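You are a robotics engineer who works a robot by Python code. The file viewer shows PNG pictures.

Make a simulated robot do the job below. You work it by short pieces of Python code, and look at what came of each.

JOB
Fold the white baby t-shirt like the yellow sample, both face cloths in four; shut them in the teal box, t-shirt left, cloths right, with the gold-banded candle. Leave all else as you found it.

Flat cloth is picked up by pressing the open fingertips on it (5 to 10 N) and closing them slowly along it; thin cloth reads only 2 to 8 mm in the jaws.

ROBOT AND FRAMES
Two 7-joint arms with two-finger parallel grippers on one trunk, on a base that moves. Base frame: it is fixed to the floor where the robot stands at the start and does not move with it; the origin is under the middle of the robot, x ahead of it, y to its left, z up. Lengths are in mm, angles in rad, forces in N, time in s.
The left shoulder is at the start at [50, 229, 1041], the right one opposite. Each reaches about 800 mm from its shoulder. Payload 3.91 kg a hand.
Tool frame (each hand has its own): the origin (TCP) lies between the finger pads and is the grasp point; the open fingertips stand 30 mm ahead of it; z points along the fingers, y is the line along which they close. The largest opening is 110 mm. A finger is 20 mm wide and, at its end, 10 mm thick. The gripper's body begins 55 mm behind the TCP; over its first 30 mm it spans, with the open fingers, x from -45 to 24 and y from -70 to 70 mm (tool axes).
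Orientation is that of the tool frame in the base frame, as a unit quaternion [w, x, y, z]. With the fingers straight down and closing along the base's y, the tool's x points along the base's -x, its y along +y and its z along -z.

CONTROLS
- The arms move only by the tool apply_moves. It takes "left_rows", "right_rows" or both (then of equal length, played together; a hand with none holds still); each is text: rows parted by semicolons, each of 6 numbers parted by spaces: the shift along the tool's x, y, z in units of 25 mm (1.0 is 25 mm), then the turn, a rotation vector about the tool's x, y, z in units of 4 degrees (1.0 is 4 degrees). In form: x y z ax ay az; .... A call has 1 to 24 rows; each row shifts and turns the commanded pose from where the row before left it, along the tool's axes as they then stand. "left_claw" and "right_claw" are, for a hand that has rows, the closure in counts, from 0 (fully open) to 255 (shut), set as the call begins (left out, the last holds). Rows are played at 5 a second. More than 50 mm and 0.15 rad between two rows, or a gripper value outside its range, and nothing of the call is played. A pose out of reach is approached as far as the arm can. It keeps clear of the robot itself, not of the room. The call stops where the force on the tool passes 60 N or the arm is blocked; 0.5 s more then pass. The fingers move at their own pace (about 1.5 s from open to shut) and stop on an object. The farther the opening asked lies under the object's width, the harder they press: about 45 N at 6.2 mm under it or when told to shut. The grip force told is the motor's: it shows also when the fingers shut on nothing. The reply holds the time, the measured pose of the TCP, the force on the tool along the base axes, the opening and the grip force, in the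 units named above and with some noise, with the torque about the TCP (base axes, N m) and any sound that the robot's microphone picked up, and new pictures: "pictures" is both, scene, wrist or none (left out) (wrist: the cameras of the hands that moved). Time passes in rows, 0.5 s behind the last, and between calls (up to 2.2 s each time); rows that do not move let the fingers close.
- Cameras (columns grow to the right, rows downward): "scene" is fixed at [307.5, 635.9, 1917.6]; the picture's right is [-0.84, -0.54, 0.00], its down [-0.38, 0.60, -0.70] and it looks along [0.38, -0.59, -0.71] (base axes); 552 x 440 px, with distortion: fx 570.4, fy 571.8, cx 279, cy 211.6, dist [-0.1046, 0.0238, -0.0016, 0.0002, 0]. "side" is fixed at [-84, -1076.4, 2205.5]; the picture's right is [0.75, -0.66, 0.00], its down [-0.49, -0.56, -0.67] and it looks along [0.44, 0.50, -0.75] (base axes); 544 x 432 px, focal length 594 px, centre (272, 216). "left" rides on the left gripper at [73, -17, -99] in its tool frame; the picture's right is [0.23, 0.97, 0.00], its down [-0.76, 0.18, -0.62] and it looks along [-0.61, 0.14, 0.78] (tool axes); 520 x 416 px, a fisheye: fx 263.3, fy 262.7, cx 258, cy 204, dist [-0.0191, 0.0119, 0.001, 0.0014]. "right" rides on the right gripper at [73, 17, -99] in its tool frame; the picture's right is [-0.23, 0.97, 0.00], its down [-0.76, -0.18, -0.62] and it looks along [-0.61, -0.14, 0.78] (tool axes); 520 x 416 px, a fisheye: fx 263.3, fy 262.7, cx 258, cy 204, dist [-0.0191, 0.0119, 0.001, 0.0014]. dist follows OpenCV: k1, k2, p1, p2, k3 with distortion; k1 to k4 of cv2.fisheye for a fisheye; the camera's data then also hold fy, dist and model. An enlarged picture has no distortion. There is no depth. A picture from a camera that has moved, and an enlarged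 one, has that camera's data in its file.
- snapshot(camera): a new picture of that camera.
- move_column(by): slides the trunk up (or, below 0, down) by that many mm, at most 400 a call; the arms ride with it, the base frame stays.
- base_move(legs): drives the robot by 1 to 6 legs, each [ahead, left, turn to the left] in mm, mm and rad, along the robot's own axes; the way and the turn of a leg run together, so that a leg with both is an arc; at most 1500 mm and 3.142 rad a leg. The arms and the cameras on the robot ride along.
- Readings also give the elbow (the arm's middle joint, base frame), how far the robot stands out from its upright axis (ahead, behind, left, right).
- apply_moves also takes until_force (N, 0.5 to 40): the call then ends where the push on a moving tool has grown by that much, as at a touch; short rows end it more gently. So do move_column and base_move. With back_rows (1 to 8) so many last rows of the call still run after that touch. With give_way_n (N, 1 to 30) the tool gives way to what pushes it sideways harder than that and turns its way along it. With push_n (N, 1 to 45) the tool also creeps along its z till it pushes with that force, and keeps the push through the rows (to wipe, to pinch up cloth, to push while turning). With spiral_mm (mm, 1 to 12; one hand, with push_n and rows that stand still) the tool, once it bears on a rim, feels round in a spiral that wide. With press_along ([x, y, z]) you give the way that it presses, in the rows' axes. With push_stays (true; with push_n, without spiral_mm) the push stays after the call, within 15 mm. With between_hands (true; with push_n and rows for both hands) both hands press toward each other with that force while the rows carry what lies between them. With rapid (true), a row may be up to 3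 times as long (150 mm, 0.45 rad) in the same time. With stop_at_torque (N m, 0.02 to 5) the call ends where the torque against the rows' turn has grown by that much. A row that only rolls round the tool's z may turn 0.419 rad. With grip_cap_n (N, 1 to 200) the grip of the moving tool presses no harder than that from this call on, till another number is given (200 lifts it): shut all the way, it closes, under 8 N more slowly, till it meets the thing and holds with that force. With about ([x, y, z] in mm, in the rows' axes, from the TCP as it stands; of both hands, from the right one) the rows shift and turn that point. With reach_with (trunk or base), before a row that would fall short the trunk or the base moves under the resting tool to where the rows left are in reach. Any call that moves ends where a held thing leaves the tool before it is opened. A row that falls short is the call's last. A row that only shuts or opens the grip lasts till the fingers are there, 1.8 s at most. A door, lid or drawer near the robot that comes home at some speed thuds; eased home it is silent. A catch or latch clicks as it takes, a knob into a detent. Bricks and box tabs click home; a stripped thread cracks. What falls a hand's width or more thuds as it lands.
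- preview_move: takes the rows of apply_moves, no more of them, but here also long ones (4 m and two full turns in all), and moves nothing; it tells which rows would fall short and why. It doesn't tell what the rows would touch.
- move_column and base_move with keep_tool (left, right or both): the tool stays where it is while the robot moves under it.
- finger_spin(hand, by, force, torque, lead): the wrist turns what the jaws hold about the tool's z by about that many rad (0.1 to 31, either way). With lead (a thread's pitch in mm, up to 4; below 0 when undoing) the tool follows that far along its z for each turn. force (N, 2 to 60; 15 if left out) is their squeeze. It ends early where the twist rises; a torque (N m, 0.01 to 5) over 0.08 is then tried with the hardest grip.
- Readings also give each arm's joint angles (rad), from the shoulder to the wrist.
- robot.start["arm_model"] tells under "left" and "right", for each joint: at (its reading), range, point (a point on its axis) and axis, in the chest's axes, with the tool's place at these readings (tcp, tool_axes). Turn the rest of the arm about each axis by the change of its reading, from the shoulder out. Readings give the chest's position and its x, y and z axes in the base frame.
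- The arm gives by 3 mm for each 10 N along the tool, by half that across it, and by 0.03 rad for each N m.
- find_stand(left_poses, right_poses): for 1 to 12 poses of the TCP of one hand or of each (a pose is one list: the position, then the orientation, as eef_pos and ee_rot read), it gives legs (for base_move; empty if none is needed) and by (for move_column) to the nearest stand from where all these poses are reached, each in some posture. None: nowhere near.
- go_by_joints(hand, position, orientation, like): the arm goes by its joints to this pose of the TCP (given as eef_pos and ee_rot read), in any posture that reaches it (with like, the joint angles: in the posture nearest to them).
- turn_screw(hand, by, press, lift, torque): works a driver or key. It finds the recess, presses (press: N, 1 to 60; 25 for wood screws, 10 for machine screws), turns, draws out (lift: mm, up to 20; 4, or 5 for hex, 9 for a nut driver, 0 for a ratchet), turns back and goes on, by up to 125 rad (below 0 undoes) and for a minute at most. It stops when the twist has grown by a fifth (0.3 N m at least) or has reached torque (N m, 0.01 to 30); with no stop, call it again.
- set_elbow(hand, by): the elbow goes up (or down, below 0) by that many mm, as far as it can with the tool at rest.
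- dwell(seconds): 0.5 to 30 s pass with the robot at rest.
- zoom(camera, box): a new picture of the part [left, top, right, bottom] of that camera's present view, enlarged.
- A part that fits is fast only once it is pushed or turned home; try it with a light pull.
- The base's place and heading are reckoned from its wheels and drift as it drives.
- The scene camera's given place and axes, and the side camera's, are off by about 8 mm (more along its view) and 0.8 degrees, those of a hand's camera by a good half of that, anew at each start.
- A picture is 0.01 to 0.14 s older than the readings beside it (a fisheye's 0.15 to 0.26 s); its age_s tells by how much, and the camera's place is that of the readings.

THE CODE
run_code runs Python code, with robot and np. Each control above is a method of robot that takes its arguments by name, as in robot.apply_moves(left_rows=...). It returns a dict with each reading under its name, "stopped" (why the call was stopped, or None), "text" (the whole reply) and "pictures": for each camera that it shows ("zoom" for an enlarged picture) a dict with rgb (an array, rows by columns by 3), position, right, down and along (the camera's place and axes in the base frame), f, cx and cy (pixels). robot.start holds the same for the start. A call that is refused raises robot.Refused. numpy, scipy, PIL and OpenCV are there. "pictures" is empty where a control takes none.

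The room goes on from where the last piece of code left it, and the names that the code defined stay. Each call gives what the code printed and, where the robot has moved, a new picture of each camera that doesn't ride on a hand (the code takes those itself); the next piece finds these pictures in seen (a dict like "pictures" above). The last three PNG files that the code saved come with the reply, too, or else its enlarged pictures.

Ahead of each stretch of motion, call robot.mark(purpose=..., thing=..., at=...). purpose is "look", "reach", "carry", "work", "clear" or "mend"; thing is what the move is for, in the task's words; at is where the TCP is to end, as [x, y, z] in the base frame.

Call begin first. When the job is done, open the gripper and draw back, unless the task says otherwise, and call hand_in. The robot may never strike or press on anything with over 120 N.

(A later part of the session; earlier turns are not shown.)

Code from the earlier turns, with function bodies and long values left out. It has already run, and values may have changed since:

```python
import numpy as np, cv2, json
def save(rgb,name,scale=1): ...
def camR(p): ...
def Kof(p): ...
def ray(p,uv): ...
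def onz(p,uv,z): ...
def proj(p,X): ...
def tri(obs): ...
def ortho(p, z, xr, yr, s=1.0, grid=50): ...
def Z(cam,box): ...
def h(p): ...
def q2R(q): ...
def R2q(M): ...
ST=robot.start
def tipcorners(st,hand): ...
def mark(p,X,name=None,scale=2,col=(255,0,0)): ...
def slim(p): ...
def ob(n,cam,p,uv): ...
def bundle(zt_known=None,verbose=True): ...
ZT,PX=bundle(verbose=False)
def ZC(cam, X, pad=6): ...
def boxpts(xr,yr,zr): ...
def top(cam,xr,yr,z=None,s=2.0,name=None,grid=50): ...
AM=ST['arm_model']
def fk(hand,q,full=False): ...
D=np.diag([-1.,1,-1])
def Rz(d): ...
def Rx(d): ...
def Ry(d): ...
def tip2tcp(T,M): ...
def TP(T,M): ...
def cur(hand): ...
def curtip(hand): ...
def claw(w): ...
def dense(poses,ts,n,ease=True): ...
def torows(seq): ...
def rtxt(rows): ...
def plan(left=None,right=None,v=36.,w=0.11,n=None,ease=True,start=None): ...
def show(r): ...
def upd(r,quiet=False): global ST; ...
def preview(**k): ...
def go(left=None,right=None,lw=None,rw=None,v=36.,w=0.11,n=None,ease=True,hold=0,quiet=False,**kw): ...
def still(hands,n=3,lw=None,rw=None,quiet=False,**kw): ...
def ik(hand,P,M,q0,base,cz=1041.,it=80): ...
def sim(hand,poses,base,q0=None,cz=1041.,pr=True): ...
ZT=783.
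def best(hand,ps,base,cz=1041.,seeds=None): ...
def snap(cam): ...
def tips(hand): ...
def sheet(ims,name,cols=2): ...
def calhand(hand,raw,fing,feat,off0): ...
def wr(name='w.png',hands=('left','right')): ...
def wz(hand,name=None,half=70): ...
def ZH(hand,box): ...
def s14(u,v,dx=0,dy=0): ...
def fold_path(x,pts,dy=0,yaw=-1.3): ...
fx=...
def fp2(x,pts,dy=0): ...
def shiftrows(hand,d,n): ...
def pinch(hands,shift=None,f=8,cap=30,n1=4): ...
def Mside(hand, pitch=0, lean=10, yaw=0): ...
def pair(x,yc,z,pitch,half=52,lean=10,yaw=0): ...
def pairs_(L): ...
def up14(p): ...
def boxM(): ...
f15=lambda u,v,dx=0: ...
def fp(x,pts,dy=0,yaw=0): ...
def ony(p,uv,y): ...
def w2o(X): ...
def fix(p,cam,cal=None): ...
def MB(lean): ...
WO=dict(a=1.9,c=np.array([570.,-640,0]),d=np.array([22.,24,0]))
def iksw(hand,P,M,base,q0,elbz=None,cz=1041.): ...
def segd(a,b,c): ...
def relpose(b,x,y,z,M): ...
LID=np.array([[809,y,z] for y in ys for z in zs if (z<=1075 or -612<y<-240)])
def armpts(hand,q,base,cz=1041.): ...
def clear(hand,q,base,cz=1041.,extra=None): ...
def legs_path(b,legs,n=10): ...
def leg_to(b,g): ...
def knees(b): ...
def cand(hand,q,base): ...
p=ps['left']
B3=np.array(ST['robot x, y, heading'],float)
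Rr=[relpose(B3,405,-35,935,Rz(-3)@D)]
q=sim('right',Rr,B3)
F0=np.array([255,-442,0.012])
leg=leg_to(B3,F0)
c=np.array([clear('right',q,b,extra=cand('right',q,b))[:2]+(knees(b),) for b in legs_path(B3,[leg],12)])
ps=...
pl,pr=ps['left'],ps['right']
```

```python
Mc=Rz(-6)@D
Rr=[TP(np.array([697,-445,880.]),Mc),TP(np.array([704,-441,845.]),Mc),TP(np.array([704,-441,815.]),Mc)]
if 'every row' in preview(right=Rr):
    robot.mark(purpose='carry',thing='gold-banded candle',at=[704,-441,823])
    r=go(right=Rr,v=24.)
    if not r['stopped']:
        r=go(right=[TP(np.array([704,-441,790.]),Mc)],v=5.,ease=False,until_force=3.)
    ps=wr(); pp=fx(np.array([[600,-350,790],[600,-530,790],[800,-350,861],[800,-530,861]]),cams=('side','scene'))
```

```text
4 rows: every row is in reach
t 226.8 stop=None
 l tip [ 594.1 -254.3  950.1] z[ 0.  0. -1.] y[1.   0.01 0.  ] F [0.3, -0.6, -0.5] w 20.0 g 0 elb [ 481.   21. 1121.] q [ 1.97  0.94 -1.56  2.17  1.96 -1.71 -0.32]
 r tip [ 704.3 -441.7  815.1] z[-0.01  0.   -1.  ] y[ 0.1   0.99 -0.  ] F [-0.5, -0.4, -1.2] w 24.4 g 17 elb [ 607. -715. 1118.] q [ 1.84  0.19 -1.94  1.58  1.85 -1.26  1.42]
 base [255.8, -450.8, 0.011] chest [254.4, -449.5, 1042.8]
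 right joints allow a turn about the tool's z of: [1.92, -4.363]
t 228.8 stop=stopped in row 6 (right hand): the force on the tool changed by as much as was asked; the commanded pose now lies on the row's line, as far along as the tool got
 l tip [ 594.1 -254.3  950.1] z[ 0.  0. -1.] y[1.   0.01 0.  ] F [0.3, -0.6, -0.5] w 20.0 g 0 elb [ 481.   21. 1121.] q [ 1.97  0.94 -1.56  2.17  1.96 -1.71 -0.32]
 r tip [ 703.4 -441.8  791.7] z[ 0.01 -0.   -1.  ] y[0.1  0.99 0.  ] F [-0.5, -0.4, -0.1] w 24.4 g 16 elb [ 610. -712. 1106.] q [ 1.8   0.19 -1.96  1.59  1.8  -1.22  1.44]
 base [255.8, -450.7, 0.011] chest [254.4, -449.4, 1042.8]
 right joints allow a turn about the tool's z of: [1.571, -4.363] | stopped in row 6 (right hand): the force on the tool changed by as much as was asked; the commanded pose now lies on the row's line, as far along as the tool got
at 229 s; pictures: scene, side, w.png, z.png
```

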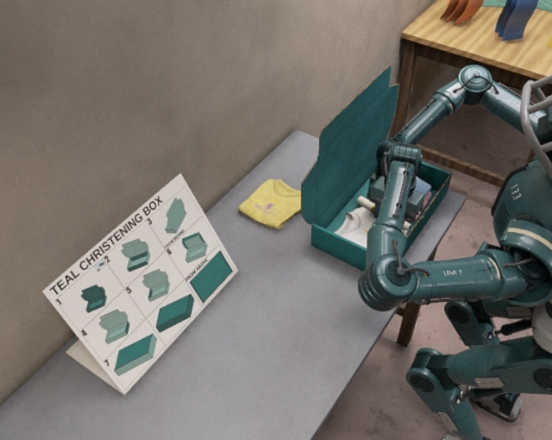

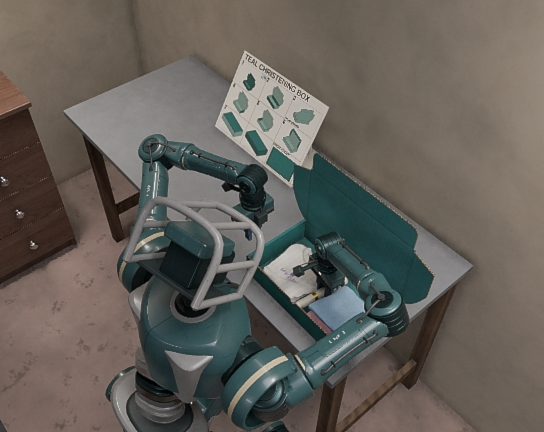

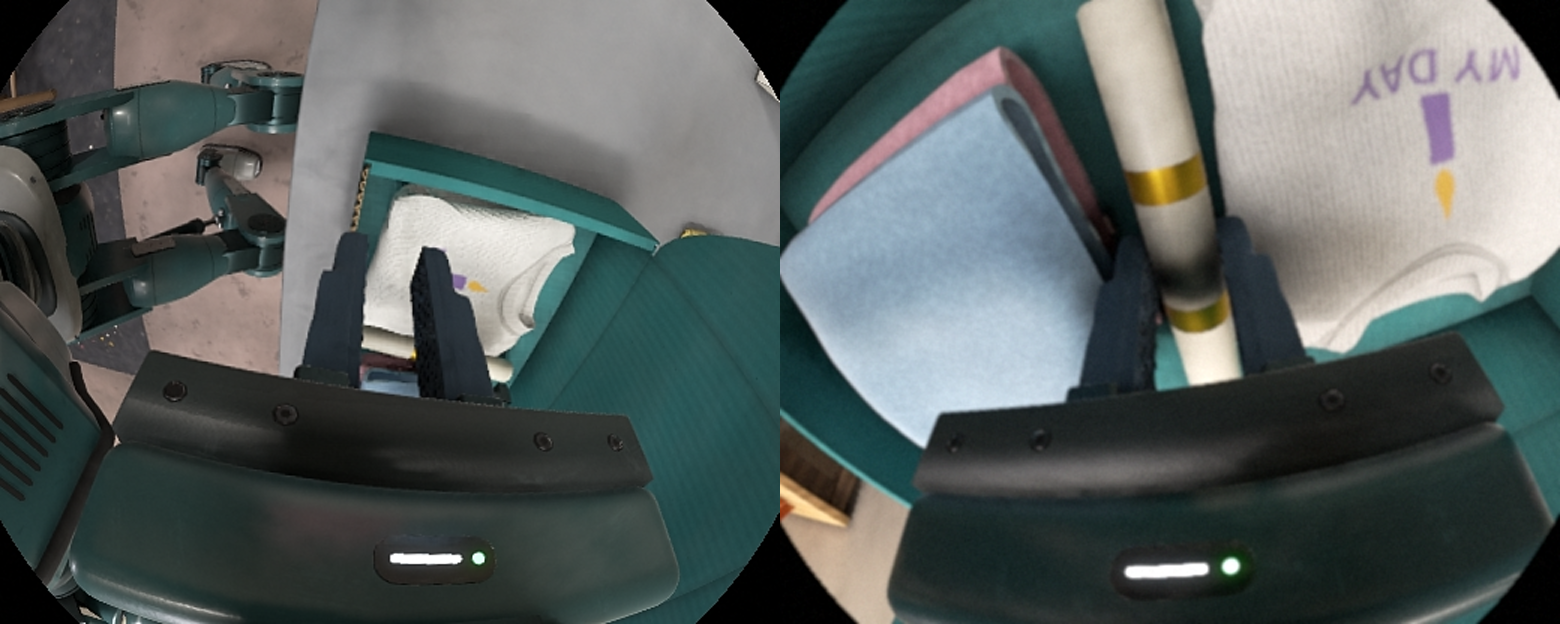

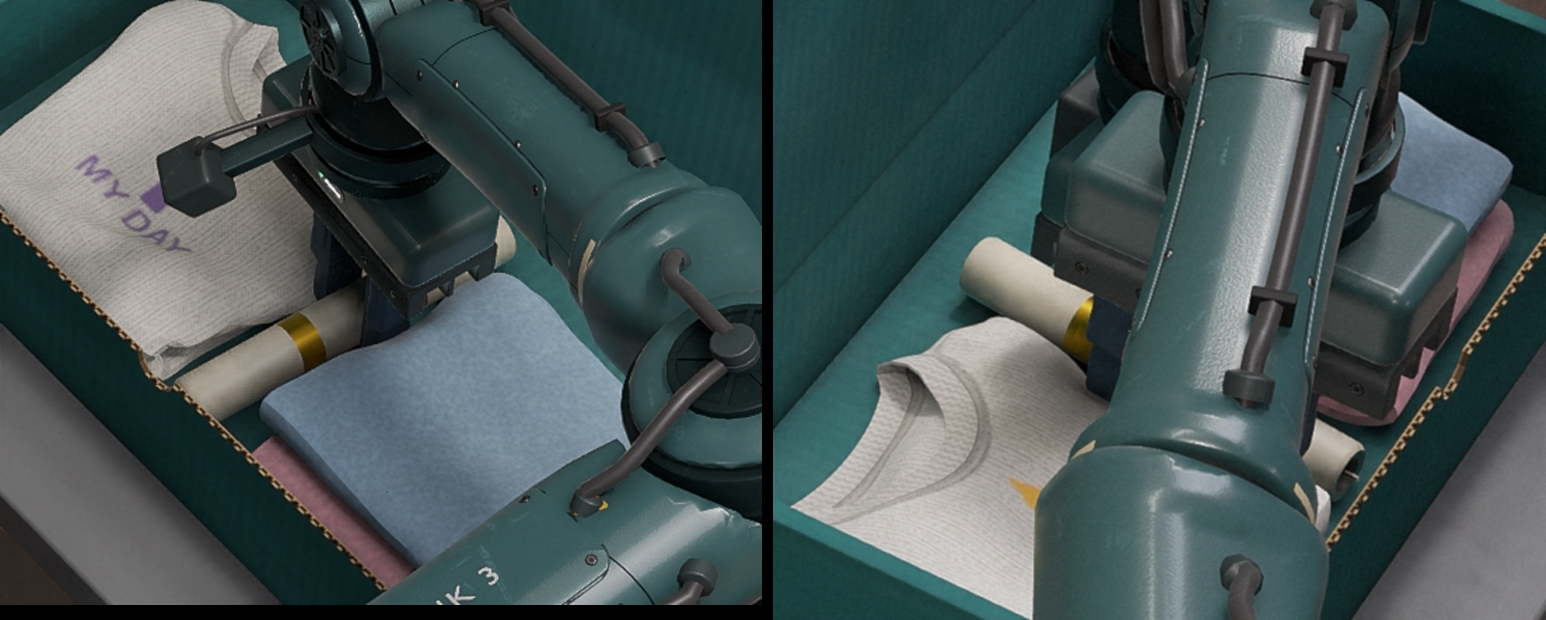

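```python
print(PX if not isinstance(PX,dict) else {k:np.round(v).tolist() for k,v in PX.items()}); print(WO)
LIDREG=np.array([[805,-165,850],[812,-700,850],[805,-165,1150],[812,-700,1150]])
pp=[ZC(c,LIDREG,0) for c in('scene','side')]
save(cv2.resize(pp[0]['rgb'],None,fx=2,fy=2,interpolation=cv2.INTER_CUBIC),'a.png'); save(cv2.resize(pp[1]['rgb'],None,fx=2,fy=2,interpolation=cv2.INTER_CUBIC),'b.png')
pc=Z('scene',[95,280,240,400]) if False else None
p=robot.zoom(camera='scene',box=[95,235,245,385])['pictures']['zoom']; save(cv2.resize(p['rgb'],None,fx=2,fy=2,interpolation=cv2.INTER_CUBIC),'c.png')
```

```text
{'bBLb': [798.0, -259.0, 783.0], 'bBLt': [797.0, -258.0, 861.0], 'bFLb': [575.0, -253.0, 785.0], 'bFLt': [575.0, -255.0, 862.0], 'bFRb': [567.0, -647.0, 784.0], 'bFRt': [566.0, -647.0, 862.0], 'cBL': [914.0, 336.0, 786.0], 'cBR': [912.0, -79.0, 784.0], 'cTL': [1064.0, 333.0, 1047.0], 'cTR': [1058.0, -84.0, 1045.0], 'flL': [797.0, -202.0, 1048.0], 'flR': [785.0, -709.0, 1050.0], 'k0': [352.0, -357.0, 973.0], 'k1': [353.0, -486.0, 972.0], 'k2': [403.0, 155.0, 930.0], 'k3': [394.0, 275.0, 930.0], 'notch': [570.0, -453.0, 853.0], 'sh0': [545.0, -0.0, 787.0], 'sh1': [731.0, -42.0, 787.0], 'sh10': [548.0, 263.0, 786.0], 'sh2': [801.0, -90.0, 786.0], 'sh3': [747.0, -9.0, 785.0], 'sh4': [752.0, 263.0, 786.0], 'sh5': [737.0, 297.0, 787.0], 'sh6': [809.0, 341.0, 786.0], 'sh7': [900.0, 170.0, 786.0], 'sh8': [898.0, 78.0, 786.0], 'sh9': [816.0, 126.0, 787.0], 'tBR': [1100.0, -680.0, 783.0], 'tFR': [507.0, -667.0, 781.0]}
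{'a': 1.9, 'c': array([ 570., -640.,    0.]), 'd': array([22., 24.,  0.])}
at 229 s; pictures: a.png, b.png, c.png
```

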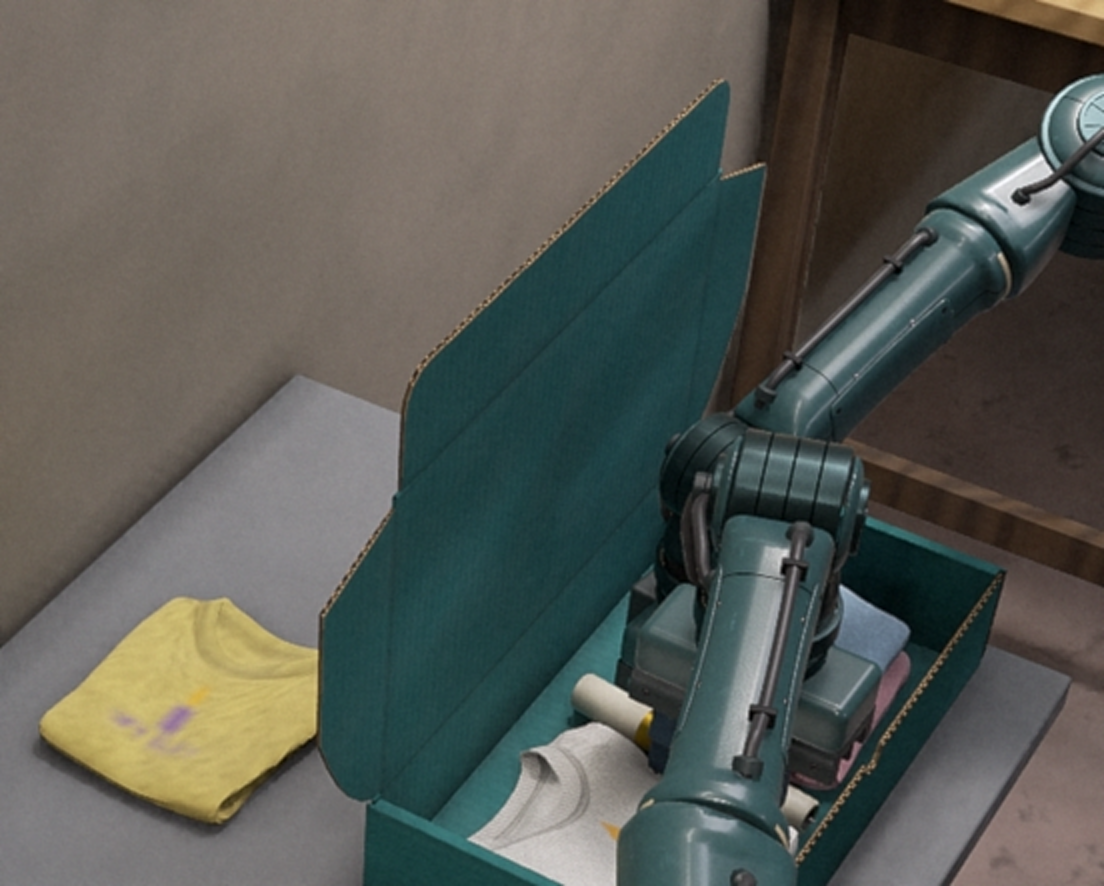

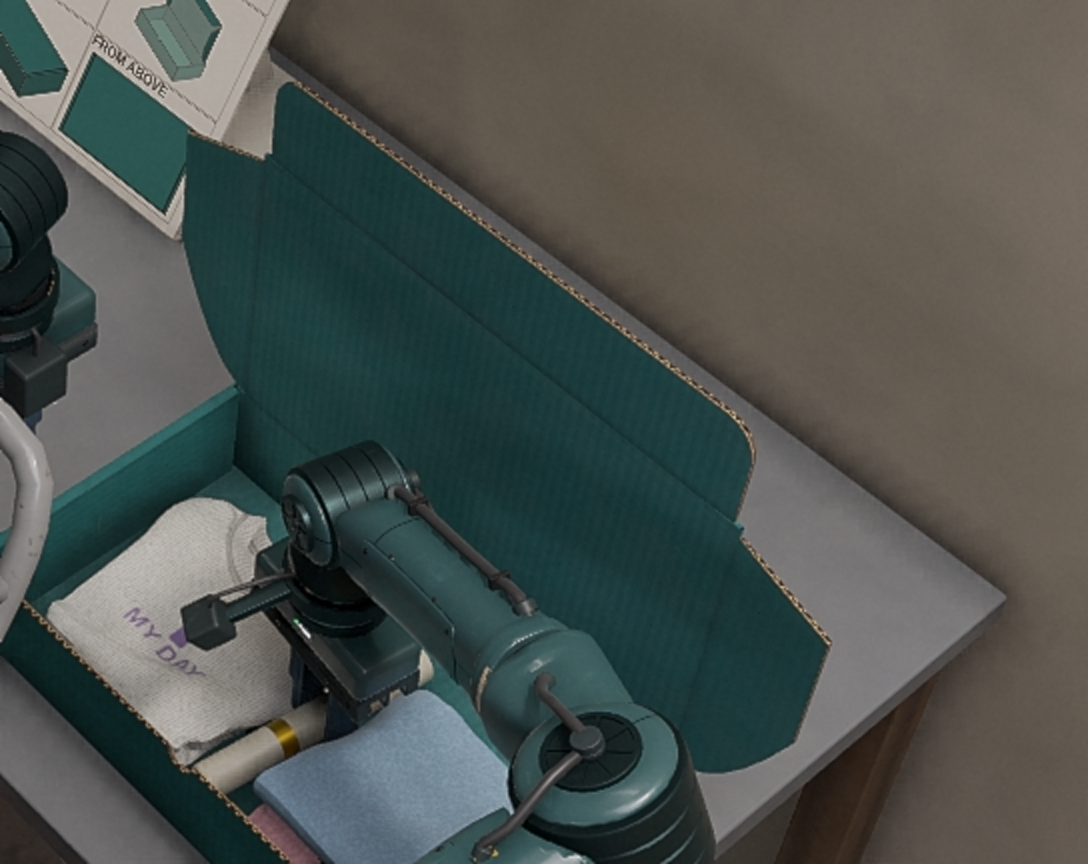

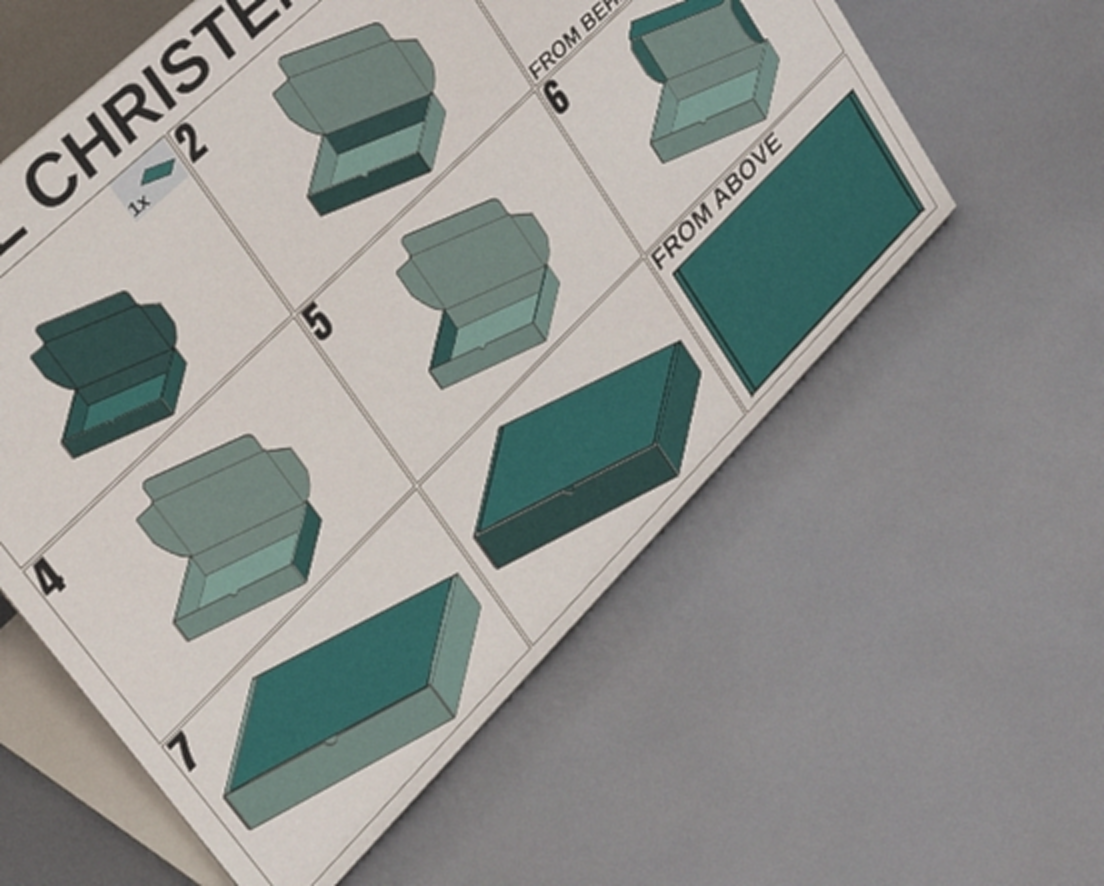

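```python
def h2(u,v): return ((u+.5)/2-.5,(v+.5)/2-.5)
pairs={'topcrease L':((397,493),(268,154)),'topcrease R':((720,178),(738,524)),'flapL corner':((321,615),(188,131)),'flapR corner':((765,165),(830,644)),'hinge L':((373,800),(238,387)),'top edge L':((418,372),(294,84)),'top edge R':((718,81),(731,410)),'tableBR':((298,376),(1006,597))}
TR={}
for k,(a,b) in pairs.items():
    X,e=tri([(pp[0],h2(*a)),(pp[1],h2(*b))]); TR[k]=X; print(k,np.round(X,1),e)
# old odom -> new odom from box corners
A=np.array([w2o(PX[k])[:2] for k in('bFLt','bBLt','bFRt')]); Bn=np.array([[579.5,-243],[803,-237.5],[590,-635]])
ca,cb=A.mean(0),Bn.mean(0); H_=(A-ca).T@(Bn-cb); ang=np.degrees(np.arctan2(H_[0,1]-H_[1,0],H_[0,0]+H_[1,1])); print(np.round(A),ang,cb-ca)
Rn=Rz(ang)[:2,:2]; print(np.round((A-ca)@Rn.T+cb-Bn,1))
for k,X in TR.items(): print(k,np.round(np.r_[Rn@(X[:2]-ca)+cb,X[2]],1))
```

```text
topcrease L [ 804.8 -240.5 1080.1] [0.2, 0.2]
topcrease R [ 806.4 -607.8 1077.4] [1.5, 1.5]
flapL corner [ 804.8 -169.9 1048. ] [0.4, 0.4]
flapR corner [ 806.4 -679.9 1048. ] [0.0, 0.0]
hinge L [ 805.1 -231.   861.8] [0.6, 0.6]
top edge L [ 805.2 -256.2 1146.9] [0.1, 0.1]
top edge R [ 806.1 -586.  1151.8] [0.3, 0.3]
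tableBR [1123.9 -638.   782.1] [0.7, 0.7]
[[ 584. -231.]
 [ 806. -227.]
 [ 588. -623.]] 0.7240942135148797 [ -2.03939783 -11.64473518]
[[ 1.1 -0.3]
 [-0.5  1.1]
 [-0.6 -0.9]]
topcrease L [ 801.2 -250.4 1080.1]
topcrease R [ 807.4 -617.6 1077.4]
flapL corner [ 800.3 -179.7 1048. ]
flapR corner [ 808.4 -689.7 1048. ]
hinge L [ 801.4 -240.8  861.8]
top edge L [ 801.8 -266.  1146.9]
top edge R [ 806.9 -595.8 1151.8]
tableBR [1125.3 -643.8  782.1]
at 229 s; pictures: none, as the robot has not moved
```

```python
c=WO['c']; nd=Rn@((c+WO['d'])[:2]-ca)+cb-c[:2]
WO=dict(a=WO['a']+ang,c=c,d=np.r_[nd,0.]); print(WO)
BO=np.array([804.5,-434.,861.]); BYAW=1.0
def b2o(X): return np.array(X,float)@Rz(BYAW).T+BO
def o2b(X): return (np.array(X,float)-BO)@Rz(BYAW)
def planeview(p,f,ur,vr,s=2.,grid=20):
    W=int((ur[1]-ur[0])*s);H=int((vr[1]-vr[0])*s)
    uu,vv=np.meshgrid(ur[1]-np.arange(W)/s,vr[1]-np.arange(H)/s)
    uv=proj(p,f(uu.ravel(),vv.ravel())).astype(np.float32).reshape(H,W,2)
    im=cv2.remap(np.ascontiguousarray(p['rgb']),uv[...,0],uv[...,1],cv2.INTER_CUBIC)
    im=np.clip(255*(im/255.)**0.7,0,255).astype(np.uint8); ov=im.copy()
    for v in range(int(np.ceil(vr[0]/grid))*grid,int(vr[1])+1,grid):
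        y=int(round((vr[1]-v)*s)); cv2.line(ov,(0,y),(W,y),(255,0,0),1); [cv2.putText(o_,str(v),(2,y-2),0,0.4,(255,255,0),1) for o_ in(im,ov)]
    for u in range(int(np.ceil(ur[0]/grid))*grid,int(ur[1])+1,grid):
        x=int(round((ur[1]-u)*s)); cv2.line(ov,(x,0),(x,H),(255,0,0),1); [cv2.putText(o_,str(u),(x+2,12),0,0.35,(255,255,0),1) for o_ in(im,ov)]
    return cv2.addWeighted(im,0.75,ov,0.25,0)
pp=[ZC(c_,LIDREG,4) for c_ in('scene','side')]
for p,nm in zip(pp,('a.png','b.png')):
    save(planeview(p,lambda u,v:b2o(np.c_[0*u,u,v]),(-280,280),(-20,310),2.5),nm)
print({k:v for k,v in AM['right'].items() if k=='range'})
```

```text
{'a': np.float64(2.6240942135148795), 'c': array([ 570., -640.,    0.]), 'd': array([23.19881009, 11.52216439,  0.        ])}
{'range': [[-1.15192, 2.96706], [-0.40143, 2.56563], [-2.56563, 2.56563], [0.03491, 2.51327], [-2.86234, 2.86234], [-2.00713, 2.00713], [-3.00197, 3.00197]]}
at 229 s; pictures: a.png, b.png
```

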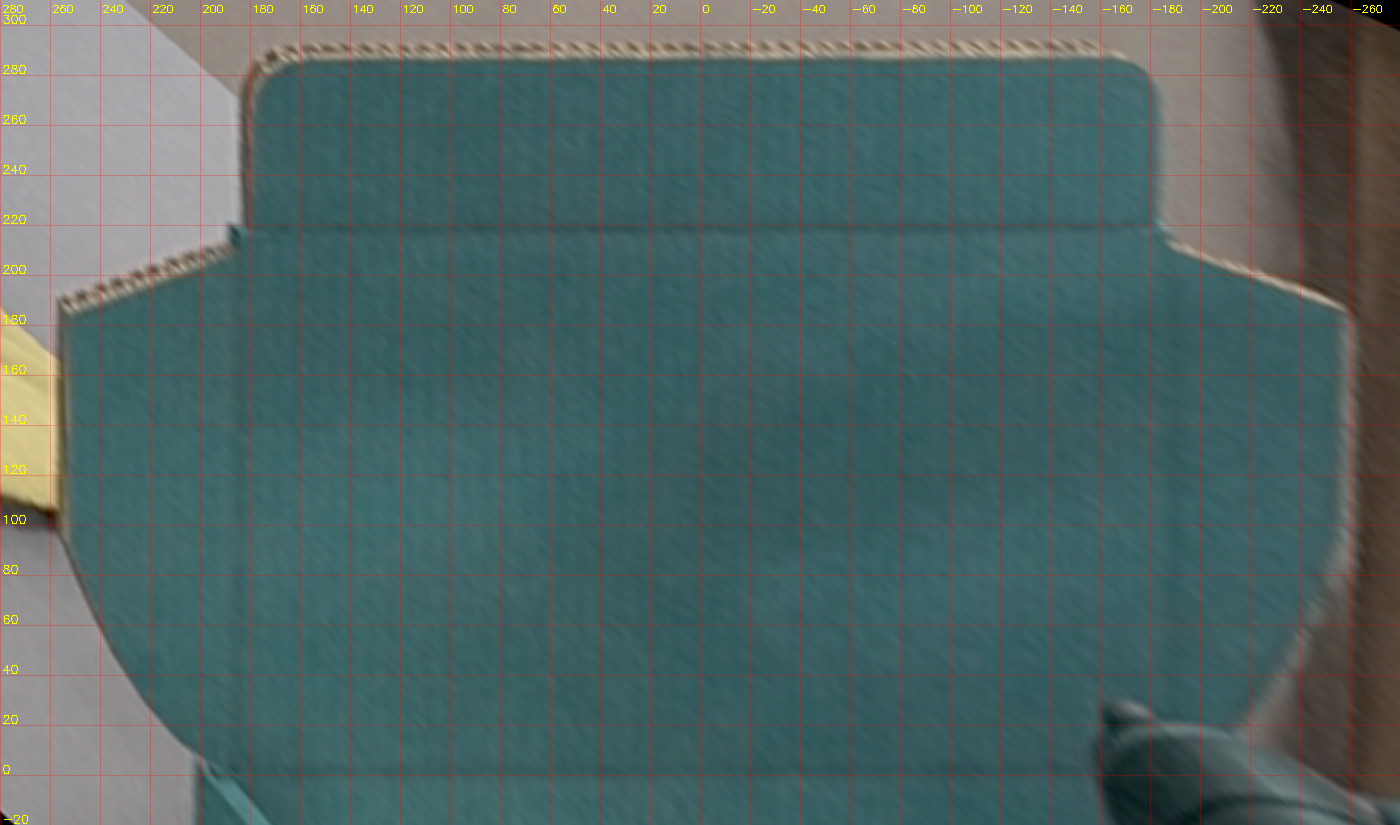

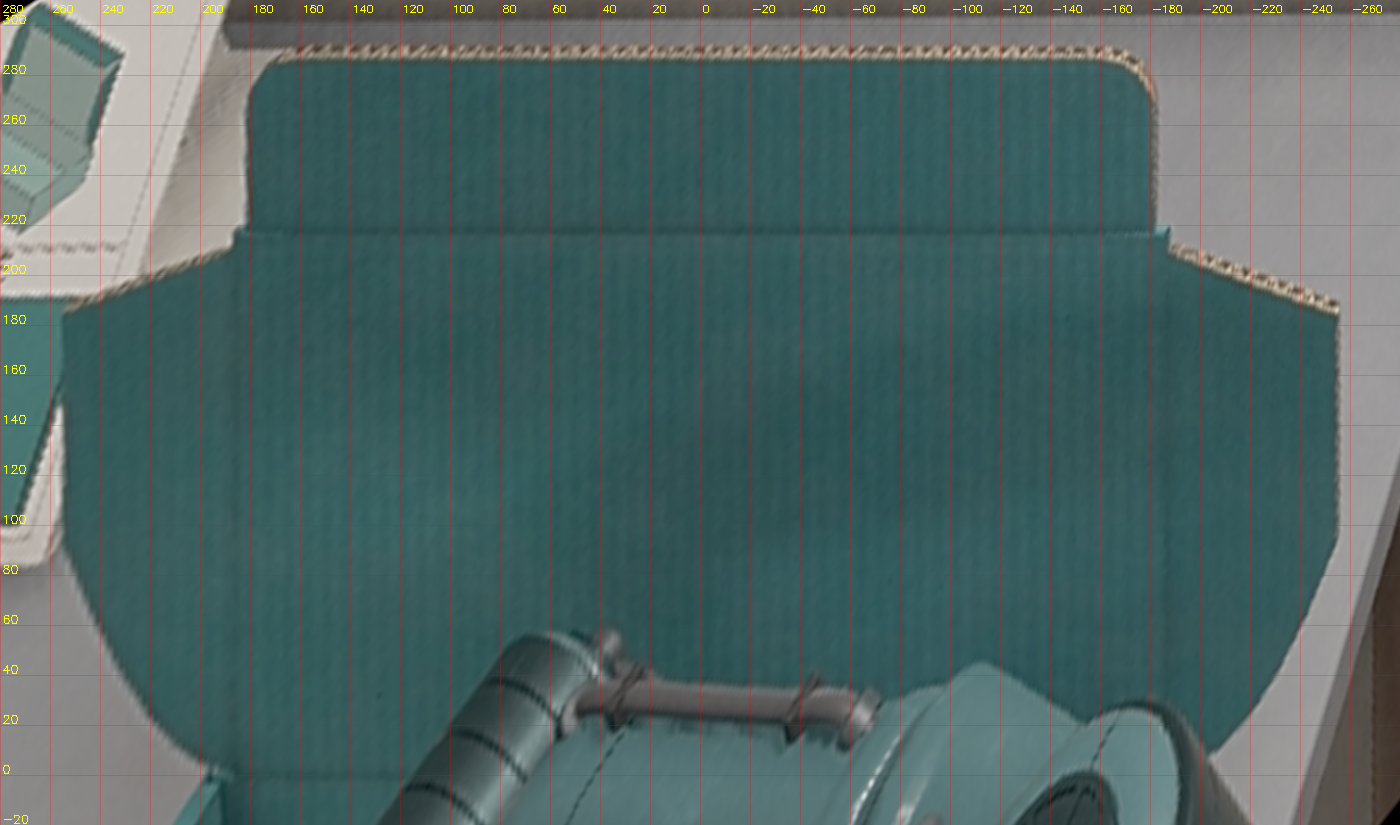

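```python
VT=217.5; US=186.; XM=2.0
def frame(z,x):
    z=np.array(z,float); z/=np.linalg.norm(z); x=np.array(x,float); x=x-z*(x@z); x/=np.linalg.norm(x); return np.c_[x,np.cross(z,x),z]
def lidrot(al):  # lid tipped toward the robot by al degrees
    return Ry(-al)
def toppose(th,gam,cam,u=-130,rho=24,al=0,s=-1,back=0):
    # s=-1: hand comes from the right. cam=+1: camera on the outer side
    g=np.radians(gam); z=np.array([0,-s*np.sin(g),-np.cos(g)]); x=cam*np.array([0,s*np.cos(g),-np.sin(g)])
    M=frame(z,x); T=np.array([0,u,rho])-back*z; Rf=Ry(-th)
    T=lidrot(al)@(np.array([XM,0,VT])+Rf@T); M=lidrot(al)@Rf@M
    return TP(b2o(T),Rz(BYAW)@M)
def sidepose(hand,th,gam,cam,v=140,rho=26,al=0,back=0):
    # gam: 0 fingers straight down, 90 fingers level, pointing to the crease; cam=+1: camera on the outer, lower side
    s=1 if hand=='left' else -1
    g=np.radians(gam); z=np.array([0,-s*np.sin(g),-np.cos(g)]); x=cam*np.array([0,s*np.cos(g),-np.sin(g)])
    M=frame(z,x); T=np.array([0,s*rho,v])-back*z; Rf=Rz(s*th)
    T=lidrot(al)@(np.array([XM,s*US,0])+Rf@T); M=lidrot(al)@Rf@M
    return TP(b2o(T),Rz(BYAW)@M)
BF=np.array(ST['robot x, y, heading'],float); BF[:2]=ST['chest position'][:2]
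def run(hand,poses,q0,cz,base=None,det=False):
    base=BF if base is None else base
    q=np.array(q0,float); lo,hi=np.array(AM[hand]['range']).T
    p,m=fk(hand,q); Rb=Rz(np.degrees(base[2])); prev=(Rb@p+np.array([base[0],base[1],cz]),Rb@m); out=[]
    for ps_ in poses:
        for P,M in dense([prev,ps_],np.array([0,1.]),4,False)[1:]: q,e,er,pts=ik(hand,P,M,q,base,cz)
        prev=ps_; mg=np.minimum(q-lo,hi-q); out.append((e,er,mg.min(),mg.argmin(),pts[3],pts[5],q.copy()))
    return out
def summ(o): return 'err %.0f/%.2f margin %.2f(j%d) q4 %.2f..%.2f'%(max(a[0] for a in o),max(a[1] for a in o),min(a[2] for a in o),min(o,key=lambda a:a[2])[3],min(a[6][3] for a in o),max(a[6][3] for a in o))
q0=ST['right_joint angles']
for cz in(1160,1220,1275):
  for gam in(20,35,50):
    for cam in(1,-1):
        Ps=[toppose(0,gam,cam,back=75)]+[toppose(t,gam,cam) for t in(0,30,60,90,110,130)]
        o=run('right',Ps,q0,cz); print(cz,gam,cam,summ(o),np.round(o[-1][4]),np.round(o[-1][5]))
```

```text
1160 20 1 err 0/0.00 margin 0.22(j3) q4 1.04..2.30 [ 511. -887. 1055.] [ 633. -642.  930.]
1160 20 -1 err 0/0.00 margin 0.02(j6) q4 1.04..2.30 [ 345. -588.  865.] [ 633. -642.  930.]
1160 35 1 err 0/0.00 margin 0.31(j3) q4 1.11..2.20 [ 433. -894.  976.] [ 655. -693.  947.]
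1160 35 -1 err 0/0.00 margin 0.02(j6) q4 1.11..2.21 [ 369. -677.  856.] [ 655. -693.  947.]
1160 50 1 err 2/0.41 margin 0.02(j6) q4 1.14..2.04 [ 425. -614.  880.] [ 684. -735.  975.]
1160 50 -1 err 0/0.00 margin 0.29(j4) q4 1.14..2.04 [ 402. -777.  881.] [ 685. -735.  972.]
1220 20 1 err 0/0.00 margin 0.29(j3) q4 1.18..2.22 [ 512. -869. 1086.] [ 633. -642.  930.]
1220 20 -1 err 0/0.00 margin 0.02(j6) q4 1.18..2.22 [ 339. -579.  927.] [ 633. -642.  930.]
1220 35 1 err 0/0.00 margin 0.38(j3) q4 1.22..2.13 [ 429. -879. 1017.] [ 655. -693.  947.]
1220 35 -1 err 0/0.00 margin 0.02(j6) q4 1.22..2.13 [ 357. -662.  914.] [ 655. -693.  947.]
1220 50 1 err 3/0.59 margin 0.02(j6) q4 1.22..1.97 [ 418. -599.  941.] [ 683. -736.  976.]
1220 50 -1 err 0/0.00 margin 0.32(j4) q4 1.22..1.97 [ 388. -761.  932.] [ 685. -735.  972.]
1275 20 1 err 0/0.00 margin 0.33(j3) q4 1.27..2.19 [ 509. -848. 1111.] [ 633. -642.  930.]
1275 20 -1 err 0/0.00 margin 0.02(j6) q4 1.27..2.19 [ 342. -585.  981.] [ 633. -642.  930.]
1275 35 1 err 0/0.00 margin 0.36(j1) q4 1.28..2.09 [ 356. -666.  968.] [ 655. -693.  947.]
1275 35 -1 err 0/0.00 margin 0.02(j6) q4 1.28..2.09 [ 357. -656.  969.] [ 655. -693.  947.]
1275 50 1 err 4/0.75 margin 0.02(j6) q4 1.25..1.92 [ 417. -597.  996.] [ 683. -736.  977.]
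1275 50 -1 err 0/0.00 margin 0.34(j4) q4 1.25..1.92 [ 385. -752.  984.] [ 685. -735.  972.]
at 229 s; pictures: none, as the robot has not moved
```

```python
from scipy.spatial import cKDTree
def boxs(xr,yr,zr,d=8.):
    g=[np.linspace(a,b,max(2,int(abs(b-a)/d)+1)) for a,b in(xr,yr,zr)]
    X=np.array(np.meshgrid(*g,indexing='ij')).reshape(3,-1).T
    m=np.zeros(len(X),bool)
    for i,(a,b) in enumerate((xr,yr,zr)): m|=np.isclose(X[:,i],a)|np.isclose(X[:,i],b)
    return X[m]
def handpts(hand):
    s=-1 if hand=='left' else 1
    cyl=np.array([[46*np.cos(a),46*np.sin(a),z] for a in np.linspace(0,6.28,24) for z in np.linspace(-190,-125,7)])
    return np.r_[boxs((-45,24),(-64,64),(-85,-55)),boxs((-45,30),(-70,70),(-125,-85)),cyl,boxs((55,98),(s*17-20,s*17+20),(-130,-85))]
HP={hd:handpts(hd) for hd in('left','right')}
def fingpts(w): return np.r_[boxs((-10,10),(w/2,w/2+10),(5,30),4),boxs((-10,10),(w/2,w/2+15),(-55,5),4),boxs((-10,10),(-w/2-10,-w/2),(5,30),4),boxs((-10,10),(-w/2-15,-w/2),(-55,5),4)]
def sidepts():
    o=[]
    for d in np.arange(0,69.1,3):
        v0=np.interp(d,[0,14,34,54,69],[0,6,22,58,95]); v1=211-26*d/69
        o+=[[0,d,v] for v in np.linspace(v0,v1,50)]
    return np.array(o)
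SP=sidepts(); TPn=np.array([[0,u,r] for u in np.linspace(-181,181,100) for r in np.linspace(0,68.5,22)])
LP=np.array([[XM,u,v] for u in np.linspace(-186,186,100) for v in np.linspace(0,VT,60)])
TRAY=np.r_[boxs((-224,-220),(-199,199),(-78,0),5),boxs((-224,4),(190,199),(-78,0),5),boxs((-224,4),(-199,-190),(-78,0),5),boxs((0,4),(-199,199),(-78,0),5)]
def parts(al=0,tt=0,tl=0,tr=0):
    L=lidrot(al)
    return dict(lid=LP@L.T,top=(TPn@Ry(-tt).T+[XM,0,VT])@L.T,fl=(SP@Rz(tl).T+[XM,US,0])@L.T,fr=((SP*[1,-1,1])@Rz(-tr).T+[XM,-US,0])@L.T,tray=TRAY)
def hclear(hand,pose,w,**k):
    P,M=pose; B=o2b(HP[hand]@M.T+P); F=o2b(fingpts(w)@M.T+P); out={}
    for nm,X in parts(**k).items():
        t=cKDTree(X); out[nm]=(int(t.query(B)[0].min()),int(t.query(F)[0].min()))
    return out
def hh(pl_,pr_):
    A=np.r_[HP['left'],fingpts(20)]@pl_[1].T+pl_[0]; B=np.r_[HP['right'],fingpts(20)]@pr_[1].T+pr_[0]; return int(cKDTree(A).query(B)[0].min())
for t in(0,90,120,130,140): print(t,hclear('right',toppose(t,30,1,rho=28),7,tt=t))
qT=run('right',[toppose(0,30,1,back=75)]+[toppose(t,30,1) for t in(0,30,60,90,110,130)]+[toppose(100,30,1),toppose(100,30,1,back=70)],q0,1220)[-1][6]
for gam in(35,45,55,70):
  for cam in(1,-1):
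    for v in(140,):
        print('gam',gam,'cam',cam,'v',v)
        for hd,qq in(('left',ST['left_joint angles']),('right',qT)):
            Ps=[sidepose(hd,0,gam,cam,v,back=70)]+[sidepose(hd,t,gam,cam,v) for t in(0,30,60,90,110,125)]
            o=run(hd,Ps,qq,1220); print('   ',hd,summ(o),np.round(o[-1][4]),np.round(o[-1][5]))
        for t in(0,90,125): print('     ',t,hclear('left',sidepose('left',t,gam,cam,v),7,tt=95,tl=t),hh(sidepose('left',t,gam,cam,v),sidepose('right',t,gam,cam,v)))
```

```text
0 {'lid': (89, 23), 'top': (24, 3), 'fl': (345, 309), 'fr': (96, 55), 'tray': (305, 240)}
90 {'lid': (89, 23), 'top': (24, 3), 'fl': (342, 309), 'fr': (80, 52), 'tray': (147, 199)}
120 {'lid': (46, 13), 'top': (24, 3), 'fl': (328, 308), 'fr': (45, 45), 'tray': (67, 150)}
130 {'lid': (28, 9), 'top': (24, 3), 'fl': (324, 307), 'fr': (27, 41), 'tray': (43, 137)}
140 {'lid': (11, 4), 'top': (24, 3), 'fl': (321, 307), 'fr': (8, 35), 'tray': (20, 126)}
gam 35 cam 1 v 140
    left err 0/0.00 margin 0.37(j5) q4 1.21..2.04 [ 569.  -61. 1221.] [ 680. -337. 1181.]
    right err 0/0.00 margin 0.48(j2) q4 1.21..2.03 [ 586. -803. 1274.] [ 684. -535. 1181.]
      0 {'lid': (41, 18), 'top': (46, 58), 'fl': (23, 3), 'fr': (410, 389), 'tray': (212, 135)} 407
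      90 {'lid': (41, 17), 'top': (4, 0), 'fl': (23, 3), 'fr': (310, 354), 'tray': (178, 134)} 231
      125 {'lid': (9, 7), 'top': (0, 0), 'fl': (23, 3), 'fr': (249, 314), 'tray': (194, 134)} 84
gam 35 cam -1 v 140
    left err 8/1.30 margin 0.02(j6) q4 1.26..2.04 [ 569.  -62. 1231.] [ 680. -338. 1181.]
    right err 217/0.50 margin 0.02(j2) q4 1.25..2.02 [ 570. -735. 1375.] [ 684. -535. 1181.]
      0 {'lid': (55, 18), 'top': (60, 58), 'fl': (23, 3), 'fr': (391, 389), 'tray': (208, 135)} 395
      90 {'lid': (55, 17), 'top': (2, 0), 'fl': (23, 3), 'fr': (312, 354), 'tray': (183, 134)} 231
      125 {'lid': (10, 7), 'top': (0, 0), 'fl': (23, 3), 'fr': (244, 314), 'tray': (184, 134)} 83
gam 45 cam 1 v 140
    left err 0/0.00 margin 0.22(j5) q4 1.13..2.14 [ 571.  -68. 1188.] [ 656. -355. 1157.]
    right err 0/0.00 margin 0.08(j2) q4 1.14..2.12 [ 591. -774. 1299.] [ 659. -518. 1156.]
      0 {'lid': (56, 19), 'top': (61, 65), 'fl': (22, 3), 'fr': (426, 390), 'tray': (204, 134)} 409
      90 {'lid': (56, 18), 'top': (4, 10), 'fl': (22, 3), 'fr': (313, 355), 'tray': (152, 132)} 231
      125 {'lid': (15, 7), 'top': (0, 4), 'fl': (22, 3), 'fr': (242, 310), 'tray': (169, 133)} 72
gam 45 cam -1 v 140
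    left err 8/1.39 margin 0.02(j6) q4 1.19..2.14 [ 575.  -72. 1216.] [ 656. -355. 1157.]
    right err 146/0.36 margin 0.02(j2) q4 1.15..2.12 [ 591. -771. 1304.] [ 659. -519. 1157.]
      0 {'lid': (69, 19), 'top': (74, 65), 'fl': (23, 3), 'fr': (417, 390), 'tray': (198, 134)} 409
      90 {'lid': (69, 18), 'top': (5, 10), 'fl': (23, 3), 'fr': (315, 355), 'tray': (168, 132)} 231
      125 {'lid': (20, 7), 'top': (1, 4), 'fl': (23, 3), 'fr': (239, 310), 'tray': (169, 133)} 65
gam 55 cam 1 v 140
    left err 0/0.00 margin 0.08(j5) q4 1.02..2.21 [ 566.  -77. 1139.] [ 636. -369. 1127.]
    right err 0/0.00 margin 0.02(j2) q4 1.04..2.19 [ 599. -750. 1297.] [ 639. -505. 1127.]
      0 {'lid': (70, 20), 'top': (75, 70), 'fl': (24, 3), 'fr': (442, 392), 'tray': (194, 133)} 412
      90 {'lid': (70, 20), 'top': (9, 24), 'fl': (24, 3), 'fr': (316, 355), 'tray': (125, 131)} 231
      125 {'lid': (22, 8), 'top': (0, 14), 'fl': (24, 3), 'fr': (238, 307), 'tray': (146, 132)} 54
gam 55 cam -1 v 140
    left err 10/1.47 margin 0.02(j6) q4 1.10..2.21 [ 572.  -78. 1163.] [ 636. -369. 1127.]
    right err 63/0.19 margin 0.02(j2) q4 1.03..2.19 [ 600. -779. 1244.] [ 639. -505. 1127.]
      0 {'lid': (81, 20), 'top': (86, 70), 'fl': (24, 3), 'fr': (442, 392), 'tray': (186, 133)} 412
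      90 {'lid': (81, 20), 'top': (13, 24), 'fl': (24, 3), 'fr': (318, 355), 'tray': (151, 131)} 231
      125 {'lid': (30, 8), 'top': (1, 14), 'fl': (24, 3), 'fr': (237, 307), 'tray': (153, 132)} 52
gam 70 cam 1 v 140
    left err 14/0.09 margin 0.02(j4) q4 0.80..2.22 [ 429. -193.  938.] [ 615. -385. 1076.]
    right err 0/0.00 margin 0.09(j5) q4 0.83..2.21 [ 608. -755. 1217.] [ 617. -490. 1076.]
      0 {'lid': (90, 22), 'top': (95, 72), 'fl': (29, 3), 'fr': (462, 394), 'tray': (177, 131)} 417
      90 {'lid': (90, 22), 'top': (22, 42), 'fl': (29, 3), 'fr': (321, 356), 'tray': (87, 130)} 231
      125 {'lid': (37, 10), 'top': (1, 33), 'fl': (29, 3), 'fr': (236, 304), 'tray': (113, 130)} 27
gam 70 cam -1 v 140
    left err 13/1.60 margin 0.02(j6) q4 0.92..2.22 [ 401. -236.  926.] [ 615. -385. 1076.]
    right err 72/0.74 margin 0.02(j4) q4 0.83..2.27 [ 598. -774. 1173.] [ 617. -490. 1076.]
      0 {'lid': (97, 22), 'top': (104, 72), 'fl': (29, 3), 'fr': (469, 394), 'tray': (166, 131)} 417
      90 {'lid': (97, 22), 'top': (35, 42), 'fl': (29, 3), 'fr': (323, 356), 'tray': (126, 130)} 231
      125 {'lid': (43, 10), 'top': (1, 33), 'fl': (29, 3), 'fr': (236, 304), 'tray': (128, 130)} 27
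at 229 s; pictures: none, as the robot has not moved
```

```python
robot.mark(purpose='clear',thing='gold-banded candle',at=[704,-441,1002])
r=robot.apply_moves(right_rows='0 0 0 0 0 0',right_claw=claw(31)); upd(r)
r=robot.move_column(by=180); upd(r)
ps=wr()
```

```text
t 229.4 stop=None
 l tip [ 594.1 -254.3  950.1] z[ 0.  0. -1.] y[1.   0.01 0.  ] F [0.3, -0.6, -0.4] w 20.0 g 0 elb [ 481.   21. 1121.] q [ 1.97  0.94 -1.56  2.17  1.96 -1.71 -0.32]
 r tip [ 704.2 -441.1  792.2] z[ 0.01 -0.   -1.  ] y[0.11 0.99 0.  ] F [-0.3, -0.1, 0.2] w 31.2 g 0 elb [ 610. -712. 1106.] q [ 1.8   0.18 -1.96  1.59  1.8  -1.23  1.45]
 base [255.8, -450.8, 0.011] chest [254.4, -449.5, 1042.8]
 right joints allow a turn about the tool's z of: [1.571, -4.363]
t 232.2 stop=None
 l tip [ 593.9 -253.6 1129.5] z[ 0.  0. -1.] y[1.   0.01 0.  ] F [-0.1, -0.7, -0.2] w 20.0 g 0 elb [ 481.   21. 1300.] q [ 1.97  0.94 -1.56  2.17  1.96 -1.71 -0.31]
 r tip [ 703.9 -441.   971.2] z[ 0.01 -0.   -1.  ] y[0.11 0.99 0.  ] F [-0.5, -0.4, -0.7] w 31.2 g 0 elb [ 610. -712. 1286.] q [ 1.8   0.18 -1.96  1.59  1.8  -1.23  1.45]
 base [255.8, -450.7, 0.011] chest [254.6, -449.5, 1223.0]
at 232 s; pictures: scene, side, w.png
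```

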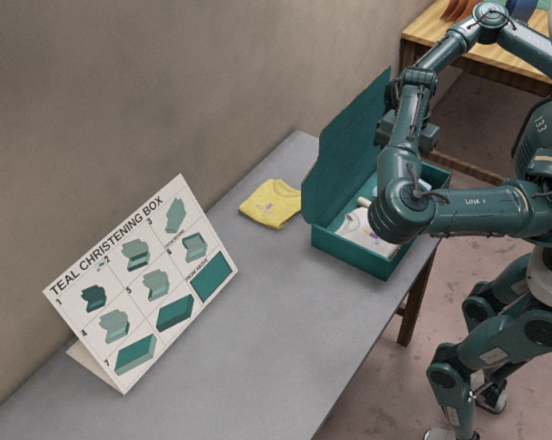

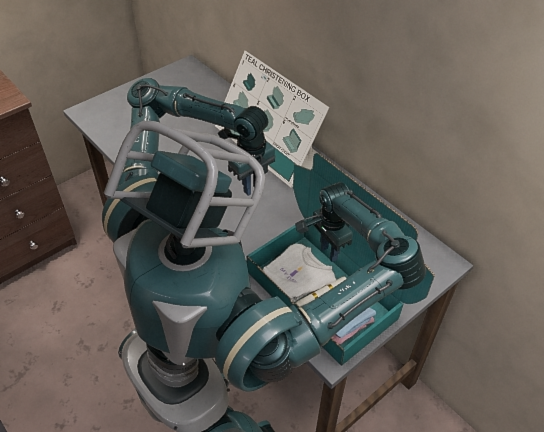

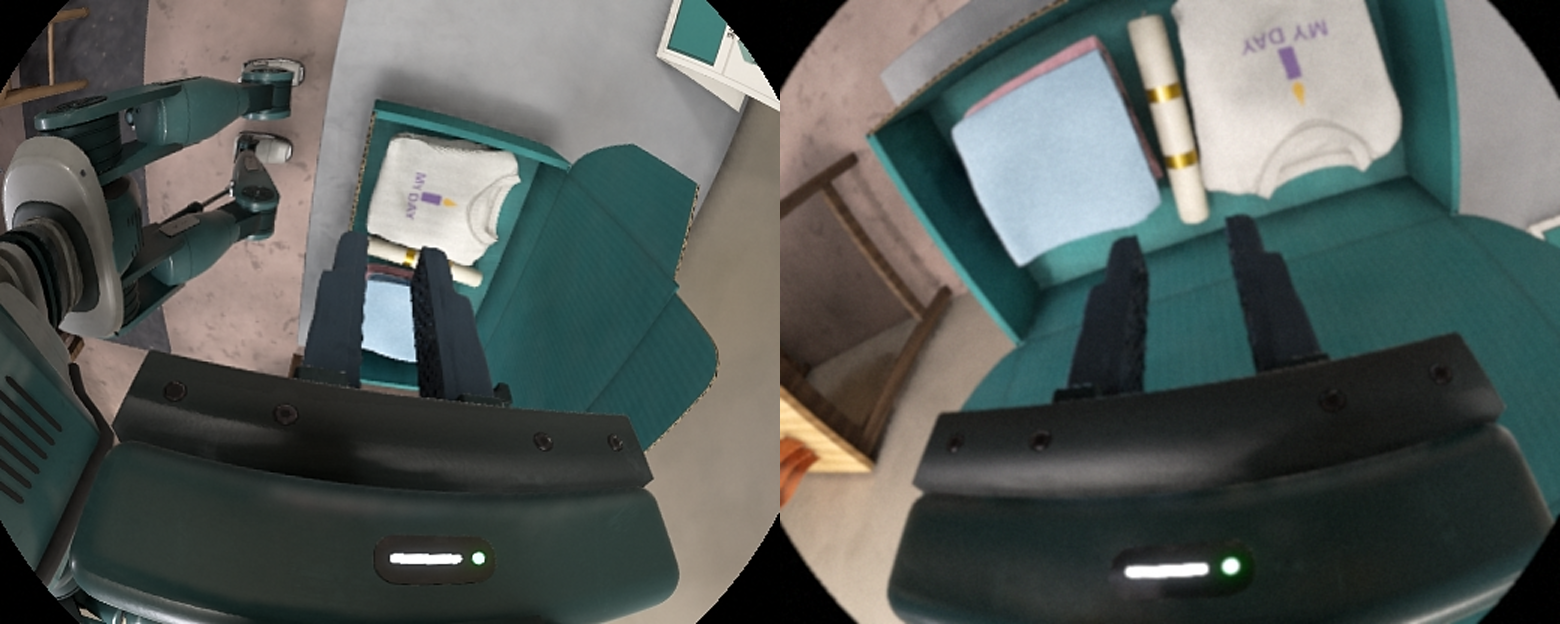

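```python
pl,pr=ps['left'],ps['right']
sheet([ortho(pr,805,(570,830),(-660,-220),2.2,20)],'a.png')
sheet([ortho(pl,805,(570,830),(-480,-220),3,20)],'b.png')
pp=fx(np.array([[590,-240,790],[590,-470,790],[800,-240,820],[800,-470,820]]),cams=('side','scene'))
```

```text
at 232 s; pictures: a.png, b.png, z.png
```

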